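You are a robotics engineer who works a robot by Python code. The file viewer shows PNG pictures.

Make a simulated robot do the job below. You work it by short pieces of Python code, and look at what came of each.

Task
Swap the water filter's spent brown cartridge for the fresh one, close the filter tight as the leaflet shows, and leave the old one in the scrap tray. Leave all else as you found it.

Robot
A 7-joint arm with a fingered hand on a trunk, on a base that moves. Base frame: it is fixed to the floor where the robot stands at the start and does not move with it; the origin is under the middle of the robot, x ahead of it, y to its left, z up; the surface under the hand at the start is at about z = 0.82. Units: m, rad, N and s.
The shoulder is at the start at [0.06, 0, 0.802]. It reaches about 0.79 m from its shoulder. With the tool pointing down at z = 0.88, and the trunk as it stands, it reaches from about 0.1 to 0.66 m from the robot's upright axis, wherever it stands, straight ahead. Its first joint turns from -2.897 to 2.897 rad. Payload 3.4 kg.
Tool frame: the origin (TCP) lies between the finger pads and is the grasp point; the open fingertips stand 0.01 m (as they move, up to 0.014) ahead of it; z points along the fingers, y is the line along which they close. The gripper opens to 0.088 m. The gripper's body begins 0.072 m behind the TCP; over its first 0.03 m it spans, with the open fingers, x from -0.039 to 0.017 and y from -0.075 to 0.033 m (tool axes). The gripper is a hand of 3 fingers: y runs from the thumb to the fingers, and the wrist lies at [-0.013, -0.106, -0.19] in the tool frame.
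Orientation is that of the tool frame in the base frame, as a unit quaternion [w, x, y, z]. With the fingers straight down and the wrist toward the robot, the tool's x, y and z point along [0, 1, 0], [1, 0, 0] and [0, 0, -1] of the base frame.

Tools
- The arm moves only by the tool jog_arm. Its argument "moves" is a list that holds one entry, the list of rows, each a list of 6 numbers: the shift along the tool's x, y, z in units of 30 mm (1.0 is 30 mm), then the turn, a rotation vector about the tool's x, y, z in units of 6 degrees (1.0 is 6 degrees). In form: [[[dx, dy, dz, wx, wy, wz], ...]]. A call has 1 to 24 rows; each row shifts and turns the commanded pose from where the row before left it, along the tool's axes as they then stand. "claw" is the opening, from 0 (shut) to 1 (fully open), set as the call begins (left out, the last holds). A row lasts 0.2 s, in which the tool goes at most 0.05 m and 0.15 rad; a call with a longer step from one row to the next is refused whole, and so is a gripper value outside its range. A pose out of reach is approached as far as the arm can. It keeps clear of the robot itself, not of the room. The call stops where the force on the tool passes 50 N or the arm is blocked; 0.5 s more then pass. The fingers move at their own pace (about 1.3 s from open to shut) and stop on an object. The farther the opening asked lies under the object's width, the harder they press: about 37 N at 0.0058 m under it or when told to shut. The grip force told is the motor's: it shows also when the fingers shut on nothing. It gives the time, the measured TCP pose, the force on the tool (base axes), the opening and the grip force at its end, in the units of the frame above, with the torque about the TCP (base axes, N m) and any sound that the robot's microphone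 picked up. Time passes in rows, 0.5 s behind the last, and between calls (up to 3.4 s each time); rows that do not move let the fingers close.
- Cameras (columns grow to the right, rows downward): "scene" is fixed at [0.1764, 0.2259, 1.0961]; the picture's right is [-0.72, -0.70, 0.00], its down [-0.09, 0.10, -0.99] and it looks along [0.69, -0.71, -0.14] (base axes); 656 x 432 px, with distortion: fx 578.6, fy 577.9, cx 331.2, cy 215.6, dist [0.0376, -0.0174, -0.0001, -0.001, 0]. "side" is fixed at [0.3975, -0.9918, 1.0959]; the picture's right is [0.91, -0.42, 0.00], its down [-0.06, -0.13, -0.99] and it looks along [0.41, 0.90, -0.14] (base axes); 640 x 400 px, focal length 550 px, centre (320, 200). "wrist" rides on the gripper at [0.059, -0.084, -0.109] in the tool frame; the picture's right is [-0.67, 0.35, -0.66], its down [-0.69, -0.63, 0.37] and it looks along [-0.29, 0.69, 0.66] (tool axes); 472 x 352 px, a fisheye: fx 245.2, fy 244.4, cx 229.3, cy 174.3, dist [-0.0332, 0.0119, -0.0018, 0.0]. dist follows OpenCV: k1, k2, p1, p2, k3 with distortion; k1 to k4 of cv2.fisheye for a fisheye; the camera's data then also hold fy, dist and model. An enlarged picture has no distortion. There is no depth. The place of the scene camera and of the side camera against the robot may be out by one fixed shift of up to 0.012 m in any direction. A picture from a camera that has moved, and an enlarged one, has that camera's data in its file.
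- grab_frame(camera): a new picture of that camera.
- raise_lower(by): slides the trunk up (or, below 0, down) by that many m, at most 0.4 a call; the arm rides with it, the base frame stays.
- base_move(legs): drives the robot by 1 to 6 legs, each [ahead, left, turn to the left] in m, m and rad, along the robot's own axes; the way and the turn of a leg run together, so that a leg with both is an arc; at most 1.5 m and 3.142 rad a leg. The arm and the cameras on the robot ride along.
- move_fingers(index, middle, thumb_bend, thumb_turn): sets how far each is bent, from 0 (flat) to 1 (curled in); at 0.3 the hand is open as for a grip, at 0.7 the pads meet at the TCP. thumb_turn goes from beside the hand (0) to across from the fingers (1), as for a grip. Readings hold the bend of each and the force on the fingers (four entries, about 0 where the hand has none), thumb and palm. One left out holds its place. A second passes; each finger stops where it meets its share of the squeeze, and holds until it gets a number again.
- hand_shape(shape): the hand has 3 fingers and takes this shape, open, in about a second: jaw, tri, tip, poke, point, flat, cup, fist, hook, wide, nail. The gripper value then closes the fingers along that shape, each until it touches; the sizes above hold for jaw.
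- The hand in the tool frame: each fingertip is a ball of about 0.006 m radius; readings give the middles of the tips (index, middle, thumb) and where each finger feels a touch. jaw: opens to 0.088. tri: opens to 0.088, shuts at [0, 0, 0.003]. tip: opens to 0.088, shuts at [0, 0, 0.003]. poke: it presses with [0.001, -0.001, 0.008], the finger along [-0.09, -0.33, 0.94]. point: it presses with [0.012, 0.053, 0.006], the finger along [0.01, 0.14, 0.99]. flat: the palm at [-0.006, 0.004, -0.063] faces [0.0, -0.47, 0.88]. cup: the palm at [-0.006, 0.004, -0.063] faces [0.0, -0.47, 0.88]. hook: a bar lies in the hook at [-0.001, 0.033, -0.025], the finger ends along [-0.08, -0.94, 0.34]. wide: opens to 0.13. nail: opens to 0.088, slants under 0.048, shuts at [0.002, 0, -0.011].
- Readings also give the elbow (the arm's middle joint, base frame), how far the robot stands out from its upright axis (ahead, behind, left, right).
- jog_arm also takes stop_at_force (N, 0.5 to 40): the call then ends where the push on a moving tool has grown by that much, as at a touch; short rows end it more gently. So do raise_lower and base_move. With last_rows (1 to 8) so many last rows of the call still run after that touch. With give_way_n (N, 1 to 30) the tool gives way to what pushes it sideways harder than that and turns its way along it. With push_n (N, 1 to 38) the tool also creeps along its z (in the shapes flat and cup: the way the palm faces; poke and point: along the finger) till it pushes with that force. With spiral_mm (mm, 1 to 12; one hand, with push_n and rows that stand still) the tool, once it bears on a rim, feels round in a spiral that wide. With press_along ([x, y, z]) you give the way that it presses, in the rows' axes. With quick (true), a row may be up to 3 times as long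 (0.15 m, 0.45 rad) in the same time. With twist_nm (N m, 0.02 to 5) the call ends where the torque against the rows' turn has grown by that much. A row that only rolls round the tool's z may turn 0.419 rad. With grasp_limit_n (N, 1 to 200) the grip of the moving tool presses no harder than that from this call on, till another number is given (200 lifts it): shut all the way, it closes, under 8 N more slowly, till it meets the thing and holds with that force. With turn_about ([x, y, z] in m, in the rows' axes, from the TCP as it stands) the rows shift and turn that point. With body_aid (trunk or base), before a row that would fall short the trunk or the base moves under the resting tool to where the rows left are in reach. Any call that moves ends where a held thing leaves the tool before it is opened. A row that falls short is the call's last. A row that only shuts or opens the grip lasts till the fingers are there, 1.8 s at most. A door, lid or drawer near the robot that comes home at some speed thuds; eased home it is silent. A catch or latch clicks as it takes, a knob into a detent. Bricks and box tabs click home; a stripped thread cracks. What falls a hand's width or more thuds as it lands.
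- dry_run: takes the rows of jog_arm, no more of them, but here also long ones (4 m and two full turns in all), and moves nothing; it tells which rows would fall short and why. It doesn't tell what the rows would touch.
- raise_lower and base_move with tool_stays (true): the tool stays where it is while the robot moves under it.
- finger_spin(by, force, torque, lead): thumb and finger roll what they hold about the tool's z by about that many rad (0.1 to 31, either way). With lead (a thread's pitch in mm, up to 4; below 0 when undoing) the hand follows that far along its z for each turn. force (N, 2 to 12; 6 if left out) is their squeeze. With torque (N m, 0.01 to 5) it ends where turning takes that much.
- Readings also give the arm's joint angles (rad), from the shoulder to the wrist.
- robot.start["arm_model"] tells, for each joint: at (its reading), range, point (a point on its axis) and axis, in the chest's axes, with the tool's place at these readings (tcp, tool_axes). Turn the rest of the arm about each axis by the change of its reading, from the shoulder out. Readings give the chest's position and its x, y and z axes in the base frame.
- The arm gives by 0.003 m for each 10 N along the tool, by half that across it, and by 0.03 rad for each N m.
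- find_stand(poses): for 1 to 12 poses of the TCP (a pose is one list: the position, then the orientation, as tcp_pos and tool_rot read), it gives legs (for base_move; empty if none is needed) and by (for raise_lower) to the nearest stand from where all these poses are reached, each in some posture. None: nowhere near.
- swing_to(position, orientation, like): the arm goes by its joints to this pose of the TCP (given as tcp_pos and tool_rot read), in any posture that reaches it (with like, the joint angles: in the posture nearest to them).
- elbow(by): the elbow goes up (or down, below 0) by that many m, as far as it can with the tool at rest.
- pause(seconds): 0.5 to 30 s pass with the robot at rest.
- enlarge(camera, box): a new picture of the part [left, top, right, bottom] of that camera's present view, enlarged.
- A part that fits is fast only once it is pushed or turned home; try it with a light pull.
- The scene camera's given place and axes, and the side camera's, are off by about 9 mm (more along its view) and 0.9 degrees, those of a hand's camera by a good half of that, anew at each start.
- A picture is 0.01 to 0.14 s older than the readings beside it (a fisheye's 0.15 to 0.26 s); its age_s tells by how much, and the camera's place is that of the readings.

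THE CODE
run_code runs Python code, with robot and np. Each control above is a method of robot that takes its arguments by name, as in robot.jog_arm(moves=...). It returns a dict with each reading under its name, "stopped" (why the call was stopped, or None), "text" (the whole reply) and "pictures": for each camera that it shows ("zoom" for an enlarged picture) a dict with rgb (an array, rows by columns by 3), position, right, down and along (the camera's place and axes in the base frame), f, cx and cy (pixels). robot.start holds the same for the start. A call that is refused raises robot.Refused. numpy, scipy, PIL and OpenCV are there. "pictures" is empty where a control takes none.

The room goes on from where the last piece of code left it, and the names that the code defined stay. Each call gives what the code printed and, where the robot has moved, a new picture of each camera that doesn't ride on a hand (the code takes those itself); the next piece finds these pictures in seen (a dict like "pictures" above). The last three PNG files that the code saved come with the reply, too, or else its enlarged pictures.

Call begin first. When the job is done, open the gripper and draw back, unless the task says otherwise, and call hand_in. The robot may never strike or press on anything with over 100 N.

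Request:
begin()

```text
The code runs in /workdir/runs/start0.
time_s: 0.0
tcp_pos: [0.4414, -0.1465, 1.0347]
tool_rot: [0.0, 0.707, 0.707, 0.0]
ft_force: [-0.3, 1.3, 0.4]
moment: [-0.01, 0.0, -0.02]
finger_gap: 0.0876
finger_force: 0.1
shape: jaw
bend: [0.3, 0.3, 0.3, 0.97]
finger forces: [0.0, 0.0, 0.1, 0.1, 0.0, 0.0]
fingertips: [[0.0051, 0.0497, 0.0017], [-0.0093, 0.0497, 0.0031], [0.0008, -0.0495, 0.0012]]
joint angles: [0.202, 0.079, -0.358, 1.047, 0.351, 1.454, -0.49]
elbow: [0.1083, -0.0254, 1.0566]
trunk travel left (down, up): [-0.275, 0.315]
robot x, y, heading: [0.0003, 0.0031, -0.0]
stands out: [0.505, 0.245, 0.237, 0.237]
chest position: [-0.0002, 0.0003, 0.8012]
chest axes: [[1.0, 0.0, 0.0005], [0.0, 1.0, -0.0003], [-0.0005, 0.0003, 1.0]]
at 0 s; pictures: scene, side
```

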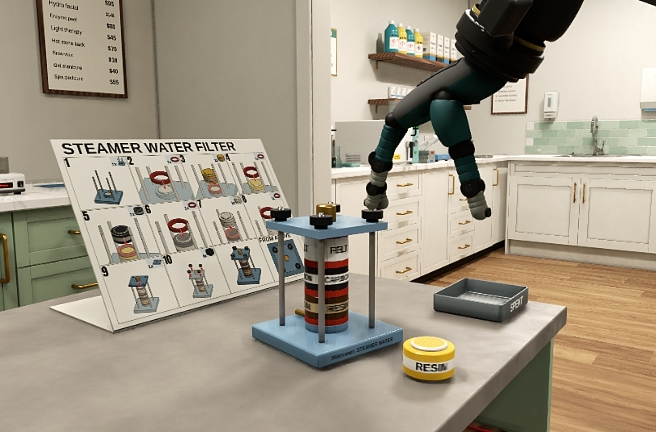

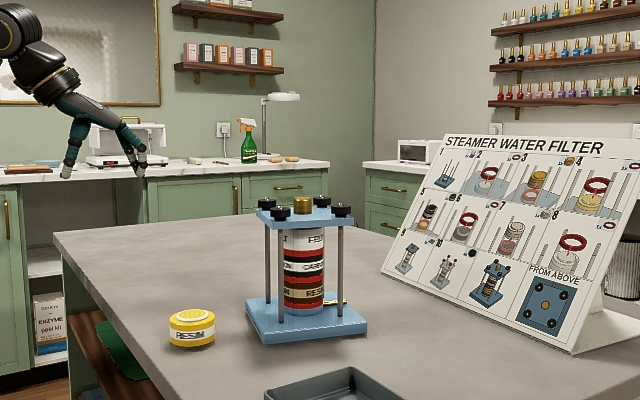

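```python
from PIL import Image
import os
def save(p,name):
    Image.fromarray(np.asarray(p['rgb']).astype(np.uint8)).save(name)
r=robot.enlarge(camera='side',box=[375,125,640,365]); save(r['pictures']['zoom'],'a.png'); print(r['text'])
r=robot.enlarge(camera='scene',box=[45,130,320,340]); save(r['pictures']['zoom'],'b.png')
r=robot.enlarge(camera='scene',box=[240,190,470,390]); save(r['pictures']['zoom'],'c.png')
print(robot.start.keys())
print(robot.start['arm_model'])
print({k:(v if k!='rgb' else v.shape) for k,v in r['pictures']['zoom'].items()})
```

```text
1.67 times; it has an f, cx and cy of its own
dict_keys(['stopped', 'text', 'time_s', 'tcp_pos', 'tool_rot', 'ft_force', 'moment', 'finger_gap', 'finger_force', 'shape', 'bend', 'finger forces', 'fingertips', 'joint angles', 'elbow', 'trunk travel left (down, up)', 'robot x, y, heading', 'stands out', 'chest position', 'chest axes', 'pictures', 'arm_model'])
{'at': [0.20228, 0.07906, -0.35832, 1.0479, 0.35099, 1.45368, -0.49079], 'range': [[-2.86234, 2.86234], [-1.46608, 2.05949], [-2.56563, 2.56563], [0.03491, 2.56563], [-2.86234, 2.86234], [-2.00713, 2.00713], [-3.00197, 3.00197]], 'point': [[0.0603, -0.0002, -0.1532], [0.0604, -0.0002, 0.0003], [0.0664, -0.0015, 0.0782], [0.1095, -0.0226, 0.2573], [0.174, -0.0606, 0.3313], [0.3366, -0.1595, 0.4228], [0.3787, -0.1595, 0.3669]], 'axis': [[-0.0005, 0.0003, -1.0], [0.2009, 0.9796, 0.0002], [0.0778, -0.0162, 0.9968], [0.5306, 0.8471, -0.0277], [0.7701, -0.4682, 0.4333], [0.3765, 0.8819, 0.2837], [0.6014, 0.0002, -0.7989]], 'slides': [False, False, False, False, False, False, False], 'tcp': [0.4424, -0.1467, 0.2329], 'tool_axes': [[0.0, 1.0, 0.0003], [1.0, 0.0, -0.0005], [-0.0005, 0.0003, -1.0]]}
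{'position': array([0.1764, 0.2259, 1.0961]), 'right': array([-0.7178, -0.6962,  0.    ]), 'down': array([-0.0941,  0.0971, -0.9908]), 'along': array([ 0.6898, -0.7112, -0.1352]), 'f': 1267.1, 'cx': 275.9, 'cy': 56.0, 'age_s': 0.026, 'rgb': (437, 656, 3)}
at 0 s; pictures: a.png, b.png, c.png
```

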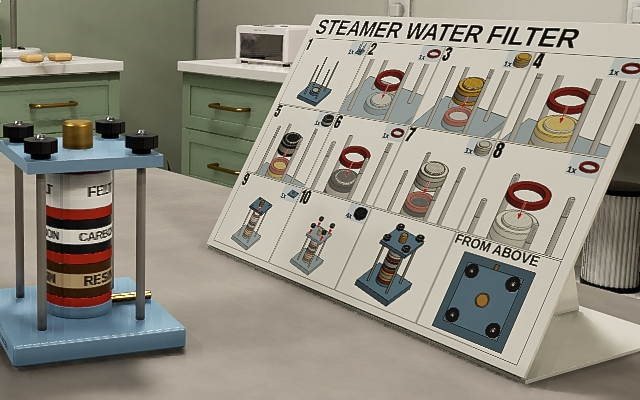

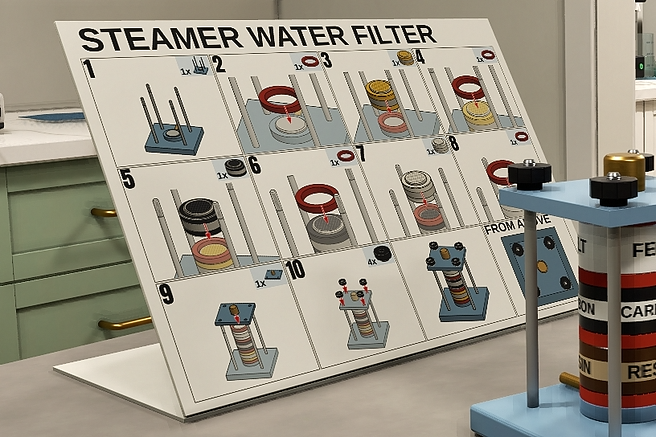

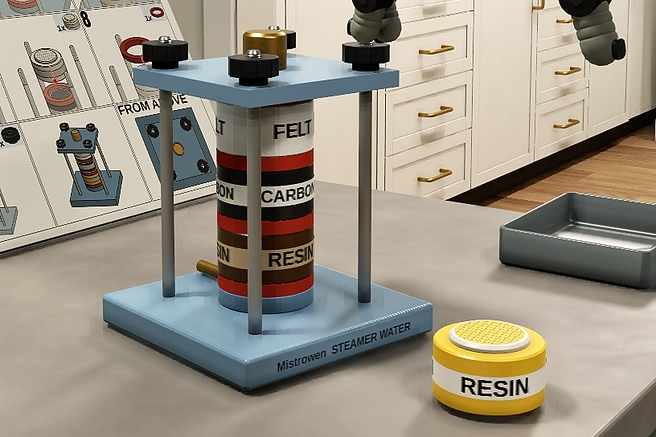

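```python
def zoom(cam,box,name=None):
    r=robot.enlarge(camera=cam,box=box); p=r['pictures']['zoom']
    if name: save(p,name)
    return p
zoom('side',[470,150,640,256],'a.png')
zoom('side',[385,185,555,291],'b.png')
zoom('side',[440,230,610,345],'c.png')
```

```text
at 0 s; pictures: a.png, b.png, c.png
```

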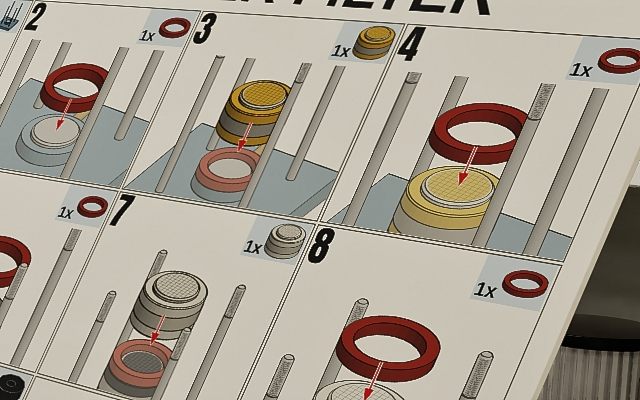

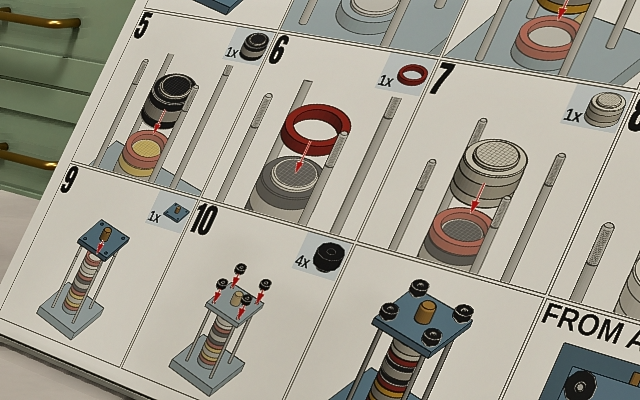

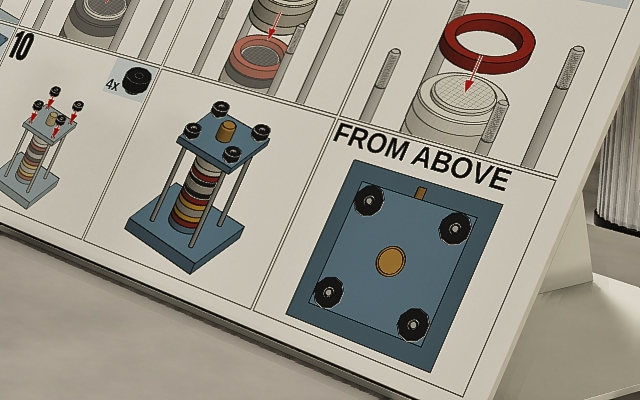

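```python
zoom('scene',[125,150,275,230],'a.png')
zoom('scene',[80,195,230,275],'b.png')
zoom('scene',[150,220,300,310],'c.png')
```

```text
at 0 s; pictures: a.png, b.png, c.png
```

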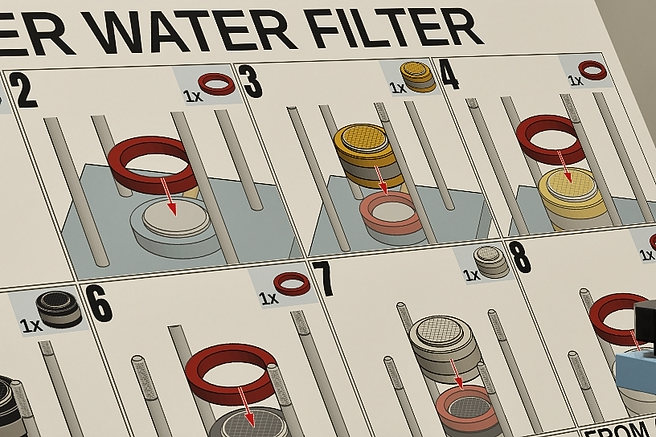

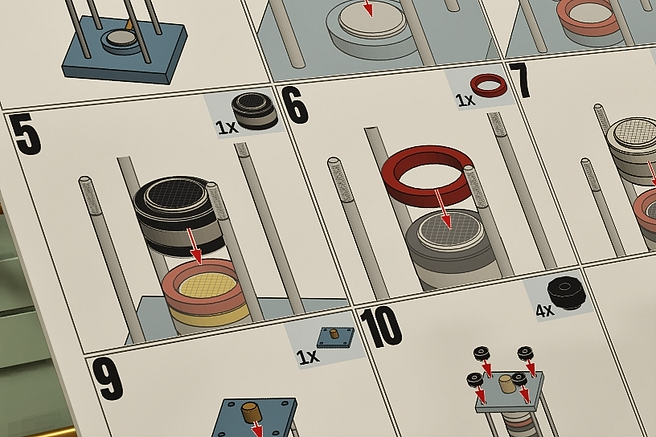

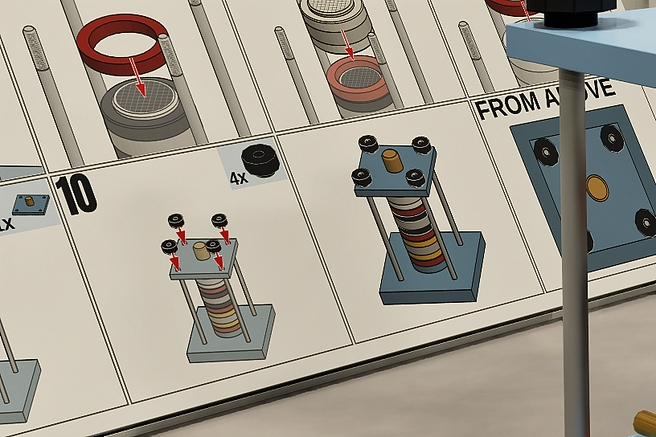

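```python
Z1=zoom('scene',[250,190,410,296],'a.png')
Z2=zoom('side',[235,185,375,273],'b.png')
r=robot.grab_frame(camera='wrist'); W0=r['pictures']['wrist']; save(W0,'c.png')
for p in (Z1,Z2,W0): print({k:(v if k!='rgb' else v.shape) for k,v in p.items()})
for k in ('scene','side'): print({k:(v if k!='rgb' else v.shape) for k,v in robot.start['pictures'][k].items()})
```

```text
{'position': array([0.1764, 0.2259, 1.0961]), 'right': array([-0.7178, -0.6962,  0.    ]), 'down': array([-0.0941,  0.0971, -0.9908]), 'along': array([ 0.6898, -0.7112, -0.1352]), 'f': 2374.7, 'cx': 332.7, 'cy': 106.0, 'age_s': 0.026, 'rgb': (437, 656, 3)}
{'position': array([ 0.3975, -0.9918,  1.0959]), 'right': array([ 0.9089, -0.417 ,  0.    ]), 'down': array([-0.0603, -0.1313, -0.9895]), 'along': array([ 0.4127,  0.8994, -0.1445]), 'f': 2497.7, 'cx': 388.2, 'cy': 68.2, 'age_s': 0.035, 'rgb': (400, 640, 3)}
{'position': array([ 0.3568, -0.0872,  1.1431]), 'right': array([ 0.3488, -0.6704,  0.655 ]), 'down': array([-0.6292, -0.6854, -0.3664]), 'along': array([ 0.6946, -0.2843, -0.6608]), 'f': 245.2, 'cx': 229.3, 'cy': 174.3, 'fy': 244.4, 'dist': array([-0.0332,  0.0119, -0.0018,  0.    ]), 'model': 'fisheye', 'age_s': 0.19, 'rgb': (352, 472, 3)}
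{'position': array([0.1764, 0.2259, 1.0961]), 'right': array([-0.7178, -0.6962,  0.    ]), 'down': array([-0.0941,  0.0971, -0.9908]), 'along': array([ 0.6898, -0.7112, -0.1352]), 'f': 578.6, 'cx': 331.2, 'cy': 215.6, 'fy': 577.9, 'dist': array([ 0.0376, -0.0174, -0.0001, -0.001 ,  0.    ]), 'model': 'radial', 'age_s': 0.026, 'rgb': (432, 656, 3)}
{'position': array([ 0.3975, -0.9918,  1.0959]), 'right': array([ 0.9089, -0.417 ,  0.    ]), 'down': array([-0.0603, -0.1313, -0.9895]), 'along': array([ 0.4127,  0.8994, -0.1445]), 'f': 549.5, 'cx': 320.0, 'cy': 200.0, 'age_s': 0.035, 'rgb': (400, 640, 3)}
at 0 s; pictures: a.png, b.png, c.png
```

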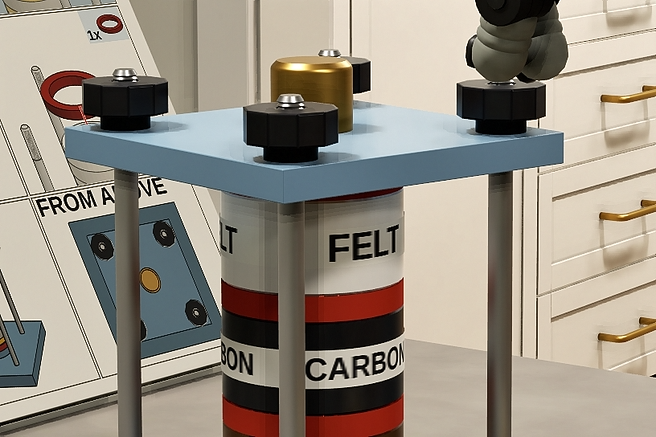

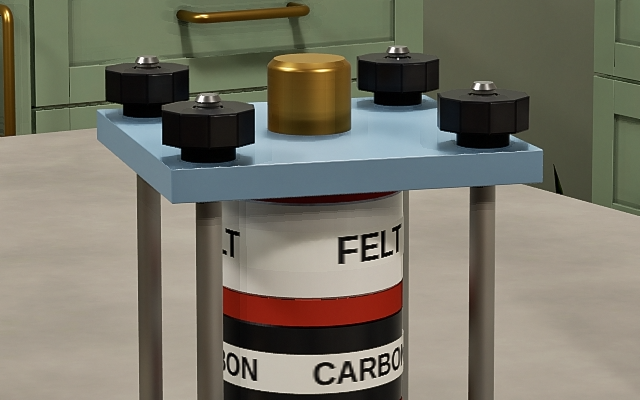

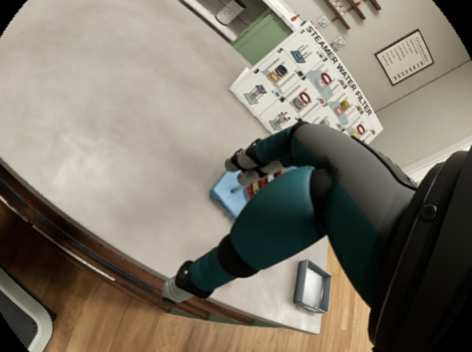

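```python
import cv2
from scipy.spatial.transform import Rotation as Rot
np.set_printoptions(precision=4,suppress=True,linewidth=150)
def ray(p,u,v):
    f=p['f']; fy=p.get('fy',f)
    if 'dist' in p:
        K=np.array([[f,0,p['cx']],[0,fy,p['cy']],[0,0,1.]])
        pt=np.array([[[u,v]]],float)
        if p['model']=='fisheye': x,y=cv2.fisheye.undistortPoints(pt,K,np.array(p['dist'],float))[0,0]
        else: x,y=cv2.undistortPoints(pt,K,np.array(p['dist'],float))[0,0]
    else: x=(u-p['cx'])/f; y=(v-p['cy'])/fy
    d=x*np.array(p['right'])+y*np.array(p['down'])+np.array(p['along'])
    return np.array(p['position'],float), d/np.linalg.norm(d)
def proj(p,X):
    d=np.array(X,float)-p['position']; c=np.array([d@p['right'],d@p['down'],d@p['along']])
    f=p['f']; fy=p.get('fy',f)
    if 'dist' in p:
        K=np.array([[f,0,p['cx']],[0,fy,p['cy']],[0,0,1.]])
        if p['model']=='fisheye': return cv2.fisheye.projectPoints(c.reshape(1,1,3),np.zeros(3),np.zeros(3),K,np.array(p['dist'],float))[0][0,0]
        return cv2.projectPoints(c.reshape(1,1,3),np.zeros(3),np.zeros(3),K,np.array(p['dist'],float))[0][0,0]
    return np.array([p['cx']+f*c[0]/c[2],p['cy']+fy*c[1]/c[2]])
def tri(*rays):
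    A=np.zeros((3,3)); b=np.zeros(3)
    for o,d in rays:
        M=np.eye(3)-np.outer(d,d); A+=M; b+=M@o
    X=np.linalg.solve(A,b)
    return X,[float(np.linalg.norm(np.cross(X-o,d))) for o,d in rays]
def onz(p,u,v,z):
    o,d=ray(p,u,v); return o+d*(z-o[2])/d[2]
pairs={'-+':((290,97),(147,59)),'++':((124,71),(398,48)),'--':((501,79),(207,97)),'+-':((329,52),(483,84)),'knob':((311,62),(309,60))}
for k,(a,b) in pairs.items(): print(k,tri(ray(Z1,*a),ray(Z2,*b)))
Z3=zoom('scene',[245,270,465,390],'a.png')
Z4=zoom('side',[160,250,380,387],'b.png')
Z5=zoom('scene',[395,260,575,380],'c.png')
```

```text
-+ (array([ 0.6552, -0.2534,  0.9957]), [0.010698958711390922, 0.010698958711390705])
++ (array([ 0.738 , -0.2616,  0.9955]), [0.010673838211405702, 0.010673838211405691])
-- (array([ 0.6447, -0.3352,  0.9953]), [0.009970289497716445, 0.009970289497716197])
+- (array([ 0.7276, -0.3436,  0.9957]), [0.01067837280326333, 0.010678372803263277])
knob (array([ 0.6913, -0.2983,  0.9991]), [0.010687778071232262, 0.010687778071232234])
at 0 s; pictures: a.png, b.png, c.png
```

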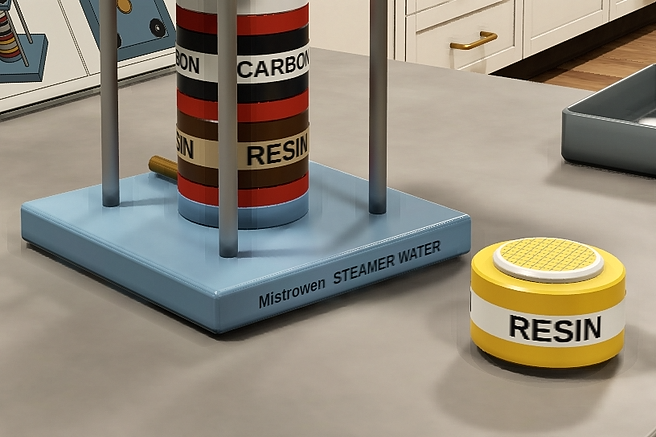

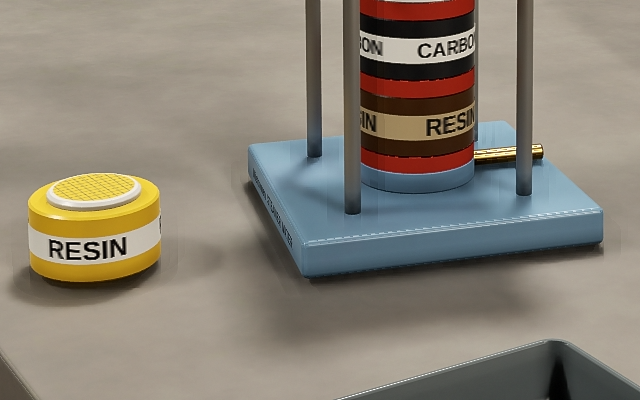

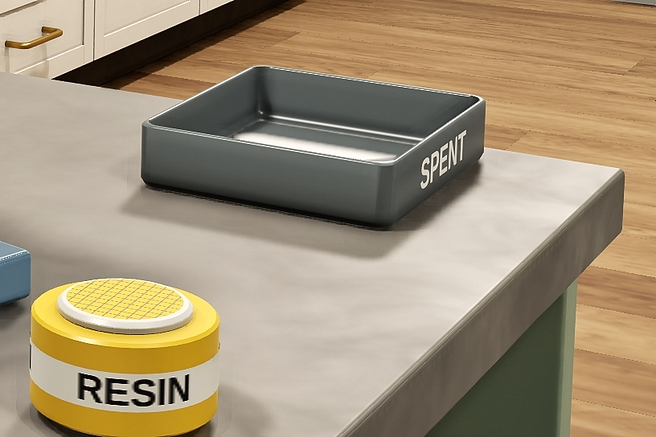

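```python
S0=robot.start['pictures']['scene']; D0=robot.start['pictures']['side']
print('fresh top',tri(ray(Z3,548,257),ray(Z4,94,188)))
print('base corner -- top',tri(ray(Z3,470,216),ray(Z4,303,246)))
print('base corner -+ top',tri(ray(Z3,217,295),ray(Z4,248,146)))
print('base corner -- bot',tri(ray(Z3,470,251),ray(Z4,303,277)))
for z in (0.81,0.82,0.83):
    print(z,'scene table', onz(S0,567,306,z), onz(S0,440,431,z), onz(S0,0,313,z), onz(S0,380,279,z))
    print(z,'side table', onz(D0,53,233,z), onz(D0,178,399,z), onz(D0,250,214,z))
    print(z,'tray', onz(Z5,143,185,z), onz(Z5,390,228,z), onz(Z5,483,157,z))
    print(z,'leaflet', onz(S0,113,331,z), onz(D0,381,274,z), onz(D0,572,353,z))
print(robot.find_stand(poses=[[0.69,-0.30,1.05,0,0.707,0.707,0],[0.69,-0.30,0.86,0,0.707,0.707,0],[0.73,-0.34,1.05,0,0.707,0.707,0],[0.6,-0.55,0.86,0,0.707,0.707,0],[0.6,-0.05,0.83,0,0.707,0.707,0]]))
```

```text
fresh top (array([ 0.5353, -0.3113,  0.856 ]), [0.007921737265436794, 0.007921737265437118])
base corner -- top (array([ 0.6132, -0.3662,  0.8384]), [0.009747359206030284, 0.00974735920603058])
base corner -+ top (array([ 0.6306, -0.2263,  0.8372]), [0.008955501549444973, 0.00895550154944505])
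base corner -- bot (array([ 0.6128, -0.3658,  0.8234]), [0.008957260736629447, 0.008957260736629382])
0.81 scene table [ 0.5562 -0.7415  0.81  ] [ 0.4728 -0.2327  0.81  ] [ 1.2054 -0.0614  0.81  ] [ 0.9026 -0.6649  0.81  ]
0.81 side table [0.3519 0.5422 0.81  ] [ 0.4862 -0.4462  0.81  ] [0.8951 0.6072 0.81  ]
0.81 tray [ 0.7021 -0.5604  0.81  ] [ 0.5914 -0.582   0.81  ] [ 0.6114 -0.7107  0.81  ]
0.81 leaflet [ 0.987  -0.1461  0.81  ] [ 0.9178 -0.1319  0.81  ] [ 0.9507 -0.5346  0.81  ]
0.82 scene table [ 0.543  -0.7077  0.82  ] [ 0.4624 -0.2167  0.82  ] [ 1.1695 -0.0514  0.82  ] [ 0.8772 -0.6338  0.82  ]
0.82 side table [0.3535 0.4885 0.82  ] [ 0.4831 -0.4653  0.82  ] [0.8777 0.5513 0.82  ]
0.82 tray [ 0.6837 -0.5329  0.82  ] [ 0.5769 -0.5538  0.82  ] [ 0.5962 -0.678   0.82  ]
0.82 leaflet [ 0.9587 -0.1331  0.82  ] [ 0.8996 -0.1619  0.82  ] [ 0.9314 -0.5506  0.82  ]
0.83 scene table [ 0.5297 -0.6739  0.83  ] [ 0.4521 -0.2007  0.83  ] [ 1.1335 -0.0413  0.83  ] [ 0.8519 -0.6027  0.83  ]
0.83 side table [0.3551 0.4349 0.83  ] [ 0.48   -0.4844  0.83  ] [0.8603 0.4954 0.83  ]
0.83 tray [ 0.6654 -0.5055  0.83  ] [ 0.5624 -0.5256  0.83  ] [ 0.581  -0.6453  0.83  ]
0.83 leaflet [ 0.9303 -0.1201  0.83  ] [ 0.8814 -0.192   0.83  ] [ 0.912  -0.5666  0.83  ]
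{'stopped': None, 'text': 'legs: [[0.15, -0.225, 0.0]]\nby: 0.3', 'legs': [[0.15, -0.225, 0.0]], 'by': 0.3, 'pictures': {}}
at 0 s; pictures: scene, side
```

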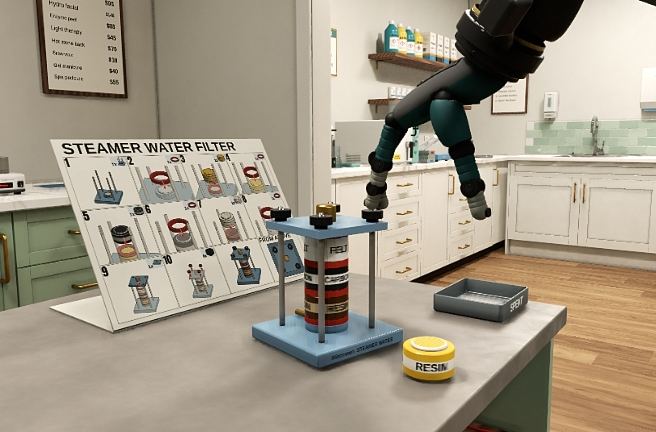

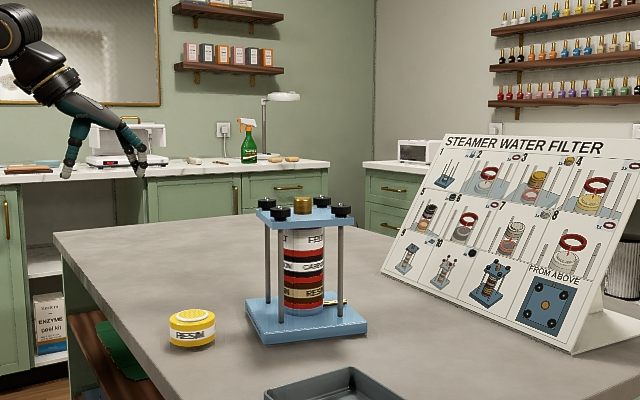

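```python
LAST={}
def upd(r):
    global LAST
    if 'tcp_pos' in r: LAST=r
    return r
def RM(q): return Rot.from_quat([q[1],q[2],q[3],q[0]]).as_matrix()
def QM(R):
    q=Rot.from_matrix(R).as_quat(); return [float(q[3]),float(q[0]),float(q[1]),float(q[2])]
def pose(): return np.array(LAST['tcp_pos'],float), RM(LAST['tool_rot'])
R0=np.array([[0,1,0],[1,0,0],[0,0,-1.]]).T
def Ryaw(deg): return Rot.from_euler('z',deg,degrees=True).as_matrix()@R0
def brief(r=None):
    r=r or LAST
    R=RM(r['tool_rot']); e=Rot.from_matrix(R@R0.T).as_rotvec(degrees=True)
    print('t',r['time_s'],'p',np.array(r['tcp_pos']),'rot',e.round(1),'F',r['ft_force'],'M',r['moment'],'gap',r['finger_gap'],'gf',r['finger_force'],'stop',r['stopped'])
r=upd(robot.raise_lower(by=0.25)); brief()
r=upd(robot.base_move(legs=[[0,-0.25,0],[0.14,0,0]])); print(r['text'])
```

```text
t 3.6 p [ 0.441  -0.1457  1.2842] rot [-0.2  0.   0. ] F [-0.2, 0.1, 0.4] M [-0.02, 0.0, 0.01] gap 0.0877 gf 0.0 stop None
time_s: 6.7
tcp_pos: [0.5802, -0.4, 1.2837]
tool_rot: [0.0, 0.708, 0.706, 0.0]
ft_force: [0.2, -0.3, -0.2]
moment: [0.0, -0.02, -0.01]
finger_gap: 0.0877
finger_force: 0.0
shape: jaw
bend: [0.3, 0.3, 0.3, 0.97]
finger forces: [0.0, 0.1, 0.1, 0.0, 0.1, 0.0]
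fingertips: [[0.0051, 0.0497, 0.0017], [-0.0093, 0.0497, 0.0031], [0.0008, -0.0495, 0.0012]]
joint angles: [0.23, 0.084, -0.33, 1.033, 0.349, 1.463, -0.487]
elbow: [0.249, -0.2753, 1.3062]
trunk travel left (down, up): [-0.522, 0.068]
robot x, y, heading: [0.1437, -0.2521, -0.005]
stands out: [0.505, 0.279, 0.262, 0.262]
chest position: [0.138, -0.2513, 1.0494]
chest axes: [[1.0, -0.0041, 0.0002], [0.0041, 1.0, -0.0003], [-0.0002, 0.0003, 1.0]]
at 7 s; pictures: scene, side
```

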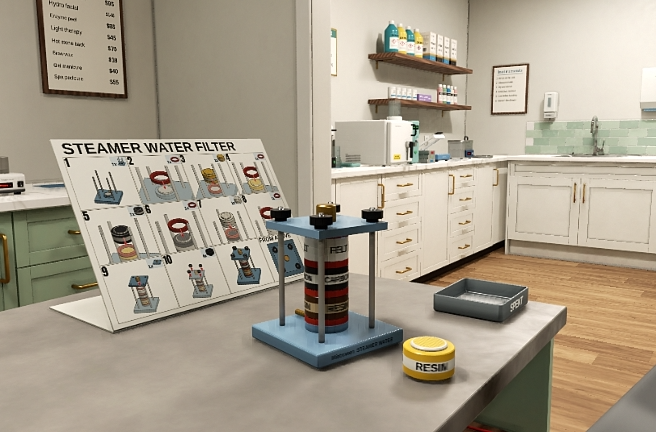

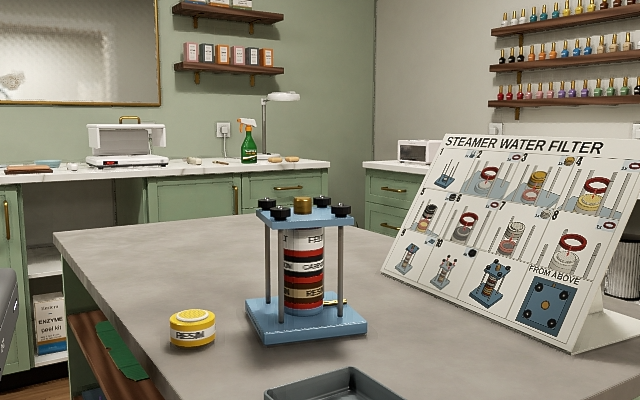

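```python
def mkrows(p0,Ra,p1,Rb,step=0.03,astep=0.12,n=None):
    d=np.array(p1,float)-p0; rv=Rot.from_matrix(Ra.T@Rb).as_rotvec()
    if n is None: n=max(1,int(np.ceil(np.linalg.norm(d)/step-1e-9)),int(np.ceil(np.linalg.norm(rv)/astep-1e-9)))
    rows=[]; R=Ra.copy()
    for i in range(n):
        s=R.T@d/n
        rows.append([float(x) for x in list(s/0.03)+list(np.degrees(rv/n)/6)])
        R=R@Rot.from_rotvec(rv/n).as_matrix()
    return rows
def go(p=None,R=None,step=0.03,astep=0.12,quiet=False,hold=0,**kw):
    p0,Ra=pose()
    if p is None: p=p0
    if R is None: R=Ra
    rows=mkrows(p0,Ra,p,R,step,astep)+[[0]*6]*hold
    for i in range(0,len(rows),24):
        r=upd(robot.jog_arm(moves=[rows[i:i+24]],**kw))
        if r['stopped']: break
    if not quiet: brief(r)
    return r
def rel(d,**kw):
    p0,Ra=pose(); return go(p0+np.array(d,float),Ra,**kw)
def tips():
    p,R=pose(); return np.array(LAST['fingertips'])@R.T+p
def zat(cam,X,half,name=None,P=None):
    P=P or (S0 if cam=='scene' else D0)
    u,v=proj(P,X); H,W=P['rgb'].shape[:2]
    hw=half; hh=half*H/W
    u=min(max(u,hw),W-hw); v=min(max(v,hh),H-hh)
    return zoom(cam,[int(round(u-hw)),int(round(v-hh)),int(round(u+hw)),int(round(v+hh))],name)
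r=go([0.69,-0.30,1.08],R0); print(r['text'])
Za=zat('scene',[0.69,-0.3,1.11],130,'a.png'); Zb=zat('side',[0.69,-0.3,1.11],130,'b.png')
save(robot.grab_frame(camera='wrist')['pictures']['wrist'],'c.png')
```

```text
t 9.9 p [ 0.6889 -0.301   1.0816] rot [-0.2  0.  -0.2] F [-0.4, -0.1, 0.3] M [0.01, -0.03, -0.03] gap 0.0877 gf 0.0 stop None
time_s: 9.9
tcp_pos: [0.6889, -0.301, 1.0816]
tool_rot: [0.001, 0.708, 0.706, -0.001]
ft_force: [-0.4, -0.1, 0.3]
moment: [0.01, -0.03, -0.03]
finger_gap: 0.0877
finger_force: 0.0
shape: jaw
bend: [0.3, 0.3, 0.3, 0.97]
finger forces: [0.0, 0.1, 0.1, 0.1, 0.1, 0.1]
fingertips: [[0.0051, 0.0497, 0.0017], [-0.0093, 0.0497, 0.0031], [0.0008, -0.0495, 0.0012]]
joint angles: [0.016, 0.175, -0.155, 1.599, 0.183, 0.738, -0.255]
elbow: [0.2774, -0.2598, 1.3009]
joints allow a turn about the tool's z of: [1.92, -1.571]
trunk travel left (down, up): [-0.522, 0.068]
robot x, y, heading: [0.1436, -0.2521, -0.005]
stands out: [0.615, 0.279, 0.262, 0.262]
chest position: [0.1379, -0.2511, 1.0494]
chest axes: [[1.0, -0.0041, 0.0003], [0.0041, 1.0, -0.0004], [-0.0003, 0.0004, 1.0]]
at 10 s; pictures: scene, side, a.png, b.png, c.png
```

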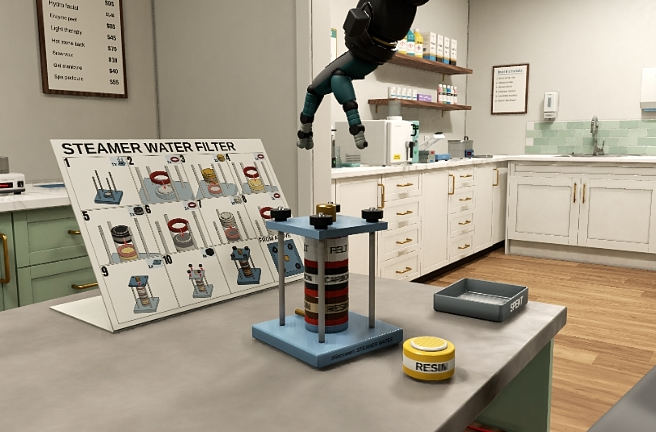

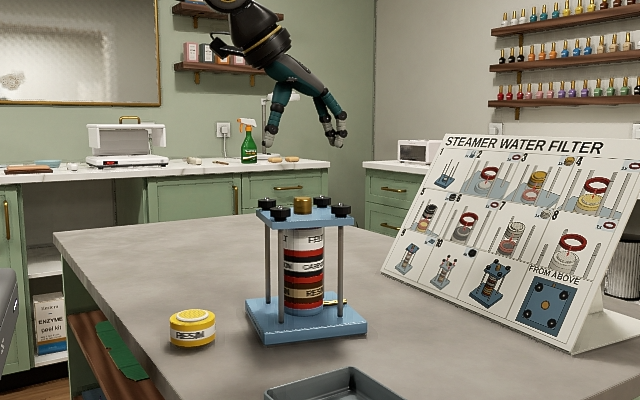

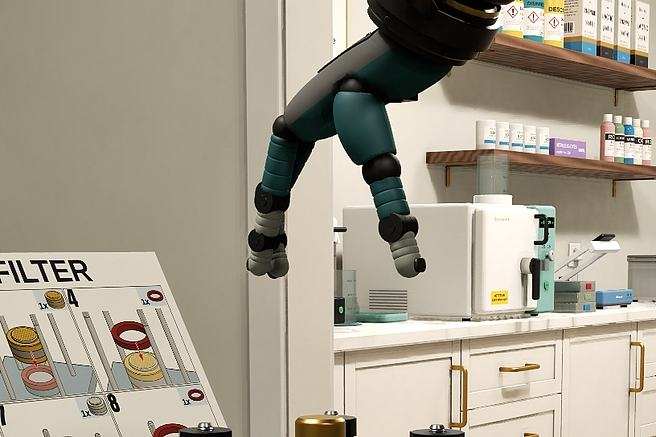

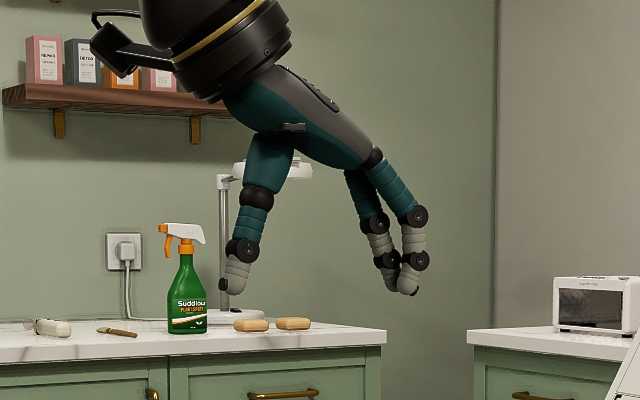

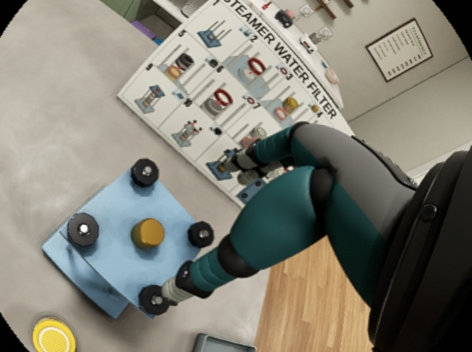

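```python
from PIL import ImageDraw
def mark(p,pts,name,rad=None,col=(255,0,255),scale=1):
    im=Image.fromarray(np.asarray(p['rgb']).astype(np.uint8))
    if scale!=1: im=im.resize((im.width*scale,im.height*scale),Image.LANCZOS)
    d=ImageDraw.Draw(im)
    for X in pts:
        u,v=(proj(p,X)+0.5)*scale-0.5
        if rad:
            rr=scale*rad*p['f']/((np.array(X)-p['position'])@p['along']); d.ellipse([u-rr,v-rr,u+rr,v+rr],outline=col)
        d.line([u-3,v,u+3,v],fill=col); d.line([u,v-3,u,v+3],fill=col)
    im.save(name)
p,R=pose()
Za=zat('scene',p+[0,0,0.01],55); Zb=zat('side',p+[0,0,0.02],53)
mark(Za,tips(),'a.png',0.006); mark(Zb,tips(),'b.png',0.006)
for X in tips(): print(proj(Za,X),proj(Zb,X))
```

```text
[152.6257 269.8591] [506.4494 294.5573]
[200.0925 274.9954] [533.7857 301.6831]
[502.8692 274.2817] [110.8032 296.4887]
at 10 s; pictures: a.png, b.png
```

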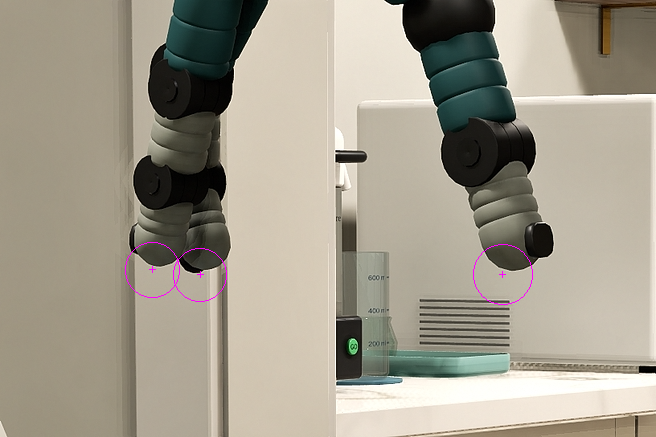

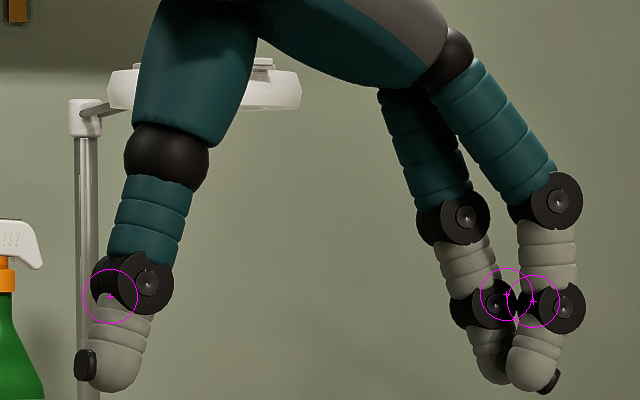

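```python
CAL=[]
def calshot():
    T=tips(); X=T[2]
    a=zat('scene',X+[0,0,0.006],55); b=zat('side',X+[0,0,-0.015],53)
    w=robot.grab_frame(camera='wrist')['pictures']['wrist']
    CAL.append(dict(X=X,T=T,scene=a,side=b,wrist=w,pose=pose()))
calshot()
path=[([0.76,-0.26,1.05],1),([0.60,-0.12,1.06],1),([0.60,-0.10,0.88],1),([0.78,-0.12,0.88],1),([0.76,-0.12,1.10],1),([0.62,-0.46,1.10],1),([0.58,-0.46,0.92],1),([0.77,-0.47,0.93],1),([0.75,-0.47,1.07],1),([0.62,-0.30,1.07],1)]
for P,c in path:
    r=go(P,R0,hold=2)
    if r['stopped']: break
    if c: calshot()
print(len(CAL))
```

```text
t 11.1 p [ 0.7606 -0.2588  1.0499] rot [0.2 0.1 0.2] F [0.1, 0.8, -0.8] M [0.01, -0.02, 0.02] gap 0.0877 gf 0.0 stop None
t 13.3 p [ 0.6011 -0.1213  1.0593] rot [-0.2 -0.1  0.2] F [-1.2, -0.5, -0.8] M [0.02, -0.03, 0.0] gap 0.0877 gf 0.0 stop None
t 15.3 p [ 0.5986 -0.0992  0.8792] rot [-0.2  0.   0.2] F [-0.4, 0.1, -0.3] M [0.02, -0.01, -0.02] gap 0.0877 gf 0.1 stop None
t 17.3 p [ 0.7818 -0.1215  0.8803] rot [ 0.4  0.2 -0.3] F [0.7, -0.3, -0.7] M [0.0, 0.0, 0.04] gap 0.0877 gf 0.0 stop None
t 19.4 p [ 0.758  -0.1183  1.1004] rot [ 0.  -0.3 -0.3] F [-0.7, 0.0, 0.0] M [-0.03, -0.01, 0.02] gap 0.0877 gf 0.1 stop None
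t 22.6 p [ 0.6208 -0.4616  1.1007] rot [ 0.  -0.3  0.3] F [0.2, -0.1, -0.3] M [0.03, 0.01, -0.04] gap 0.0877 gf 0.1 stop None
t 24.6 p [ 0.5795 -0.4601  0.9208] rot [ 0.   0.3 -0.2] F [0.8, -0.3, -0.4] M [0.02, 0.05, -0.02] gap 0.0877 gf 0.0 stop None
t 26.6 p [ 0.7696 -0.4694  0.9304] rot [-0.2  0.2 -0.2] F [-0.9, 0.5, 0.1] M [-0.04, 0.01, 0.03] gap 0.0877 gf 0.0 stop None
t 28.2 p [ 0.7484 -0.4699  1.0699] rot [ 0.1 -0.4  0.3] F [-0.1, 0.0, -0.4] M [0.0, 0.0, -0.02] gap 0.0877 gf 0.1 stop None
t 30.8 p [ 0.6219 -0.2997  1.0709] rot [-0.1  0.1 -0.3] F [-0.1, 0.3, 0.1] M [-0.01, 0.0, 0.01] gap 0.0877 gf 0.0 stop None
11
at 31 s; pictures: scene, side, 066_zoom.png, 069_zoom.png, 070_zoom.png
```

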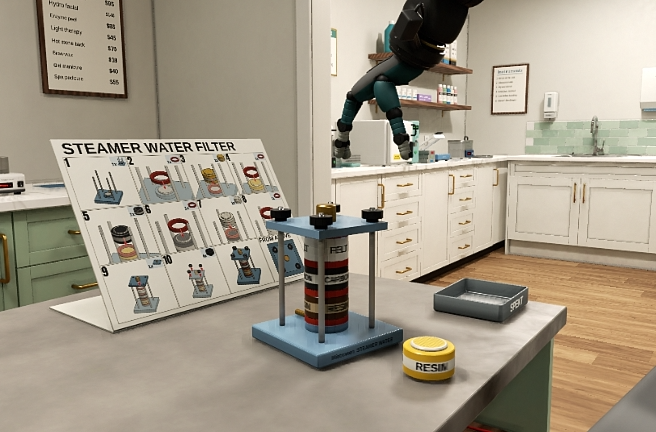

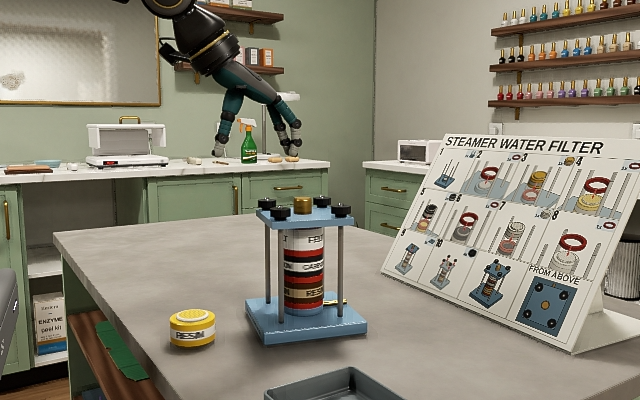

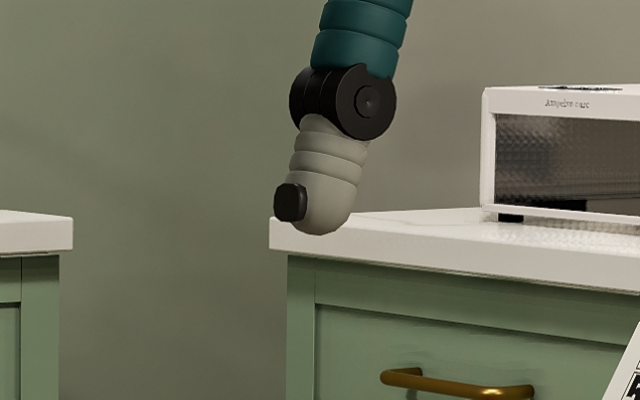

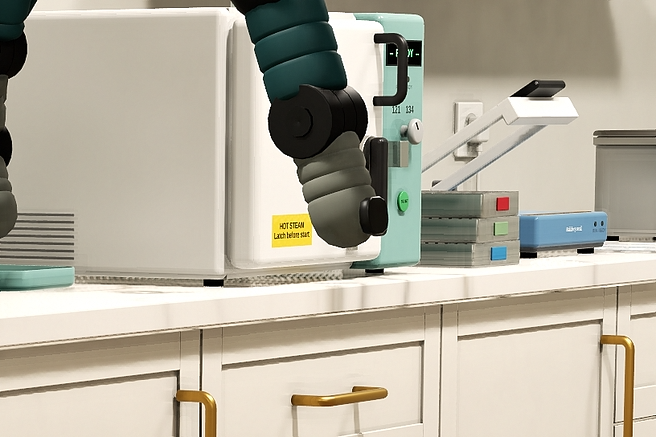

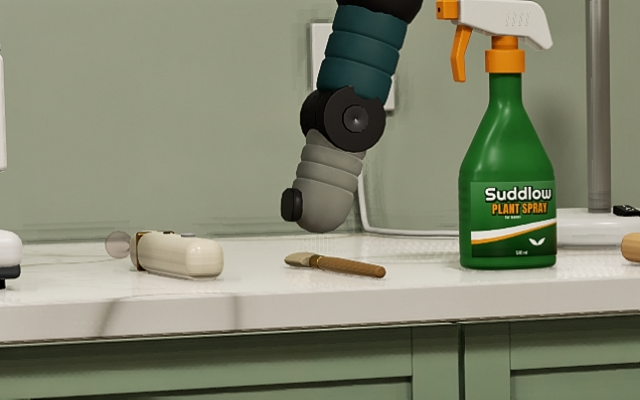

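```python
from scipy import ndimage as ndi
from scipy.optimize import least_squares
def gradimg(p,s=0.8):
    im=np.asarray(p['rgb']).astype(float)
    gx=np.stack([ndi.gaussian_filter(im[...,c],s,order=(0,1)) for c in range(3)],-1)
    gy=np.stack([ndi.gaussian_filter(im[...,c],s,order=(1,0)) for c in range(3)],-1)
    return gx,gy
def fitcirc(p,u0,v0,rr,a0,a1,w=14):
    gx,gy=gradimg(p); A=np.radians(np.linspace(a0,a1,50)); c,s=np.cos(A),np.sin(A)
    def sc(u,v):
        xs=u+rr*c; ys=v+rr*s
        g=0
        for k in range(3):
            g=g+(ndi.map_coordinates(gx[...,k],[ys,xs],order=1)*c+ndi.map_coordinates(gy[...,k],[ys,xs],order=1)*s)**2
        return np.mean(g**0.25)
    best=max(((sc(u,v),u,v) for u in np.arange(u0-w,u0+w+1,1.0) for v in np.arange(v0-w,v0+w+1,1.0)))
    _,u1,v1=best
    best=max(((sc(u,v),u,v) for u in np.arange(u1-1,u1+1.1,0.25) for v in np.arange(v1-1,v1+1.1,0.25)))
    return best[1],best[2]
def montage(items,name,cols=4,sz=120,scale=2):
    rows=(len(items)+cols-1)//cols
    M=Image.new('RGB',(cols*sz*scale,rows*sz*scale))
    for i,(p,u,v,rr) in enumerate(items):
        im=Image.fromarray(np.asarray(p['rgb']).astype(np.uint8)); x0=int(u-sz/2); y0=int(v-sz/2)
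        cr=im.crop((x0,y0,x0+sz,y0+sz)).resize((sz*scale,sz*scale),Image.LANCZOS); d=ImageDraw.Draw(cr)
        uu=(u-x0+.5)*scale-.5; vv=(v-y0+.5)*scale-.5
        d.ellipse([uu-rr*scale,vv-rr*scale,uu+rr*scale,vv+rr*scale],outline=(255,0,255)); d.text((3,3),str(i),fill=(255,0,0))
        M.paste(cr,((i%cols)*sz*scale,(i//cols)*sz*scale))
    M.save(name)
OBS={}
for cam,off,ar,name in (('scene',[5,-32],(50,170),'a.png'),('side',[4,70],(-10,130),'b.png')):
    it=[]
    for c in CAL:
        p=c[cam]; u,v=proj(p,c['X'])+off; rr=0.006*p['f']/((c['X']-p['position'])@p['along'])
        u,v=fitcirc(p,u,v,rr,*ar); it.append((p,u,v,rr)); print(cam,np.array([u,v])-proj(p,c['X']),round(rr,1))
    OBS[cam]=it; montage(it,name)
```

```text
scene [  9.5  -33.75] 29.8
scene [ 17.25 -31.  ] 28.8
scene [ 20.   -44.25] 40.6
scene [ 20.   -44.75] 40.1
scene [ 20.   -42.25] 31.6
scene [ 20. -41.] 34.1
scene [ -6.   -32.25] 27.3
scene [ -1.25 -40.75] 27.5
scene [  0.75 -27.25] 23.2
scene [ -5.25 -26.75] 24.1
scene [ 14.   -34.25] 31.9
side [ 0.5  69.25] 27.5
side [-0.5  65.75] 25.0
side [ 5.  59.5] 23.3
side [-2.25 55.  ] 21.9
side [19.  74.5] 20.7
side [ 1. 59.] 21.8
side [-1.75 82.25] 35.9
side [-10.5  76. ] 35.6
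side [-11.  78.] 31.7
side [-5.5 84.5] 33.3
side [ 1.25 74.5 ] 28.5
at 31 s; pictures: a.png, b.png
```

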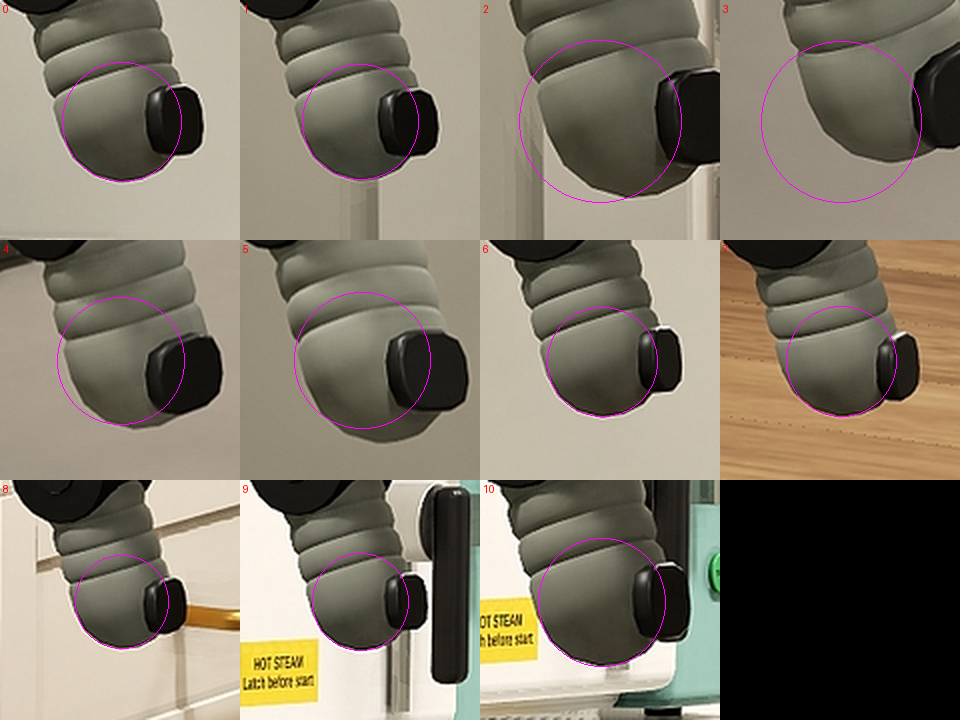

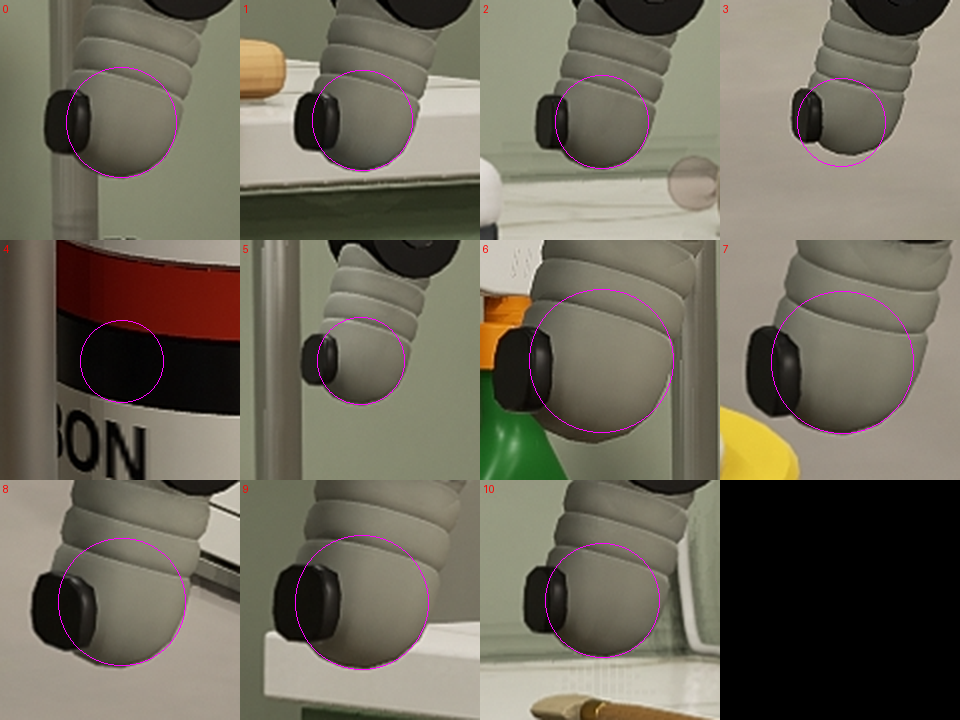

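```python
CORR={'scene':np.zeros(6),'side':np.zeros(6)}
def cor(p,x):
    q=dict(p); Rc=Rot.from_rotvec(x[3:]).as_matrix()
    B=np.array([p['right'],p['down'],p['along']],float); U,_,Vt=np.linalg.svd(B); B=U@Vt
    q['position']=np.array(p['position'])+x[:3]
    q['right'],q['down'],q['along']=[Rc@b for b in B]
    return q
def solve(cam,good):
    def res(x):
        e=[ (proj(cor(CAL[i][cam],x),CAL[i]['X'])-np.array(OBS[cam][i][1:3]))/1.5 for i in good]
        return np.concatenate(e+[x[:3]/0.012,x[3:]/0.016])
    s=least_squares(res,np.zeros(6),x_scale=0.01,loss='soft_l1',f_scale=2); CORR[cam]=s.x
    print(cam,s.x,(s.fun[:-6]*1.5).round(1))
solve('scene',[0,1,6,7,8,9,10]); solve('side',[0,1,2,5,7,8,9,10])
for cam,ar,name in (('scene',(50,170),'a.png'),('side',(-10,130),'b.png')):
    it=[]
    for c in CAL:
        p=cor(c[cam],CORR[cam]); u,v=proj(p,c['X']); rr=0.006*p['f']/((c['X']-p['position'])@p['along'])
        u,v=fitcirc(p,u,v,rr,*ar,w=8); it.append((p,u,v,rr))
    OBS[cam]=it; montage(it,name)
solve('scene',range(11)); solve('side',[0,1,2,3,5,6,7,8,9,10])
def C(p,cam): return cor(p,CORR[cam])
for k,(a,b) in pairs.items(): print(k,tri(ray(C(Z1,'scene'),*a),ray(C(Z2,'side'),*b)))
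print('fresh top',tri(ray(C(Z3,'scene'),548,257),ray(C(Z4,'side'),94,188)))
print('base corner -- top',tri(ray(C(Z3,'scene'),470,216),ray(C(Z4,'side'),303,246)))
print('base corner -+ top',tri(ray(C(Z3,'scene'),217,295),ray(C(Z4,'side'),248,146)))
print('base corner -- bot',tri(ray(C(Z3,'scene'),470,251),ray(C(Z4,'side'),303,277)))
```

```text
scene [ 0.0046  0.0152 -0.0079  0.0011 -0.0049 -0.0158] [ 2.   1.9 -3.3  0.9  1.4  1.8  0.5 -1.6 -1.9 -1.9  1.6  1.  -1.  -2.4]
side [ 0.0018 -0.003   0.011   0.0033 -0.0083  0.0036] [-0.5  0.9 -0.5  0.6 -0.7 -0.9  2.   1.3  1.6  1.   0.1  0.3 -1.5 -0.4 -0.1 -4.9]
scene [ 0.0021  0.0143 -0.0081  0.0004 -0.0044 -0.0126] [ 1.   1.6 -3.4  0.1  1.3 -1.5 -0.7  1.6  1.1 -0.1 -0.2  0.5  1.4  2.3 -0.6 -1.5 -0.8 -2.1  2.9  1.2 -2.9 -2.5]
side [ 0.0031 -0.0041  0.0125  0.002  -0.0065  0.0057] [-0.8  1.  -0.5 -0.1  0.8 -1.3 -1.3  2.1  3.1  0.2  1.4  0.2  0.6  1.5  0.7 -1.2 -4.1  0.4 -0.4 -4.3]
-+ (array([ 0.6558, -0.2461,  0.9996]), [0.0001064608216172916, 0.00010646082161707775])
++ (array([ 0.7391, -0.256 ,  0.9999]), [0.00013165938601877354, 0.00013165938601858264])
-- (array([ 0.6454, -0.3291,  0.9989]), [0.0007010450041123962, 0.0007010450041122023])
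+- (array([ 0.7288, -0.3393,  0.9999]), [0.00019021341898799388, 0.0001902134189877853])
knob (array([ 0.6923, -0.2927,  1.0031]), [6.1733393795228e-05, 6.173339379518995e-05])
fresh top (array([ 0.5342, -0.2957,  0.8575]), [0.0005232033797336451, 0.000523203379733457])
base corner -- top (array([ 0.6136, -0.3549,  0.8399]), [0.00038377395132604925, 0.0003837739513259084])
base corner -+ top (array([ 0.6305, -0.2139,  0.8398]), [0.00012345494918195862, 0.00012345494918182767])
base corner -- bot (array([ 0.6134, -0.3542,  0.8248]), [0.0002677318931770517, 0.00026773189317706215])
at 31 s; pictures: a.png, b.png
```

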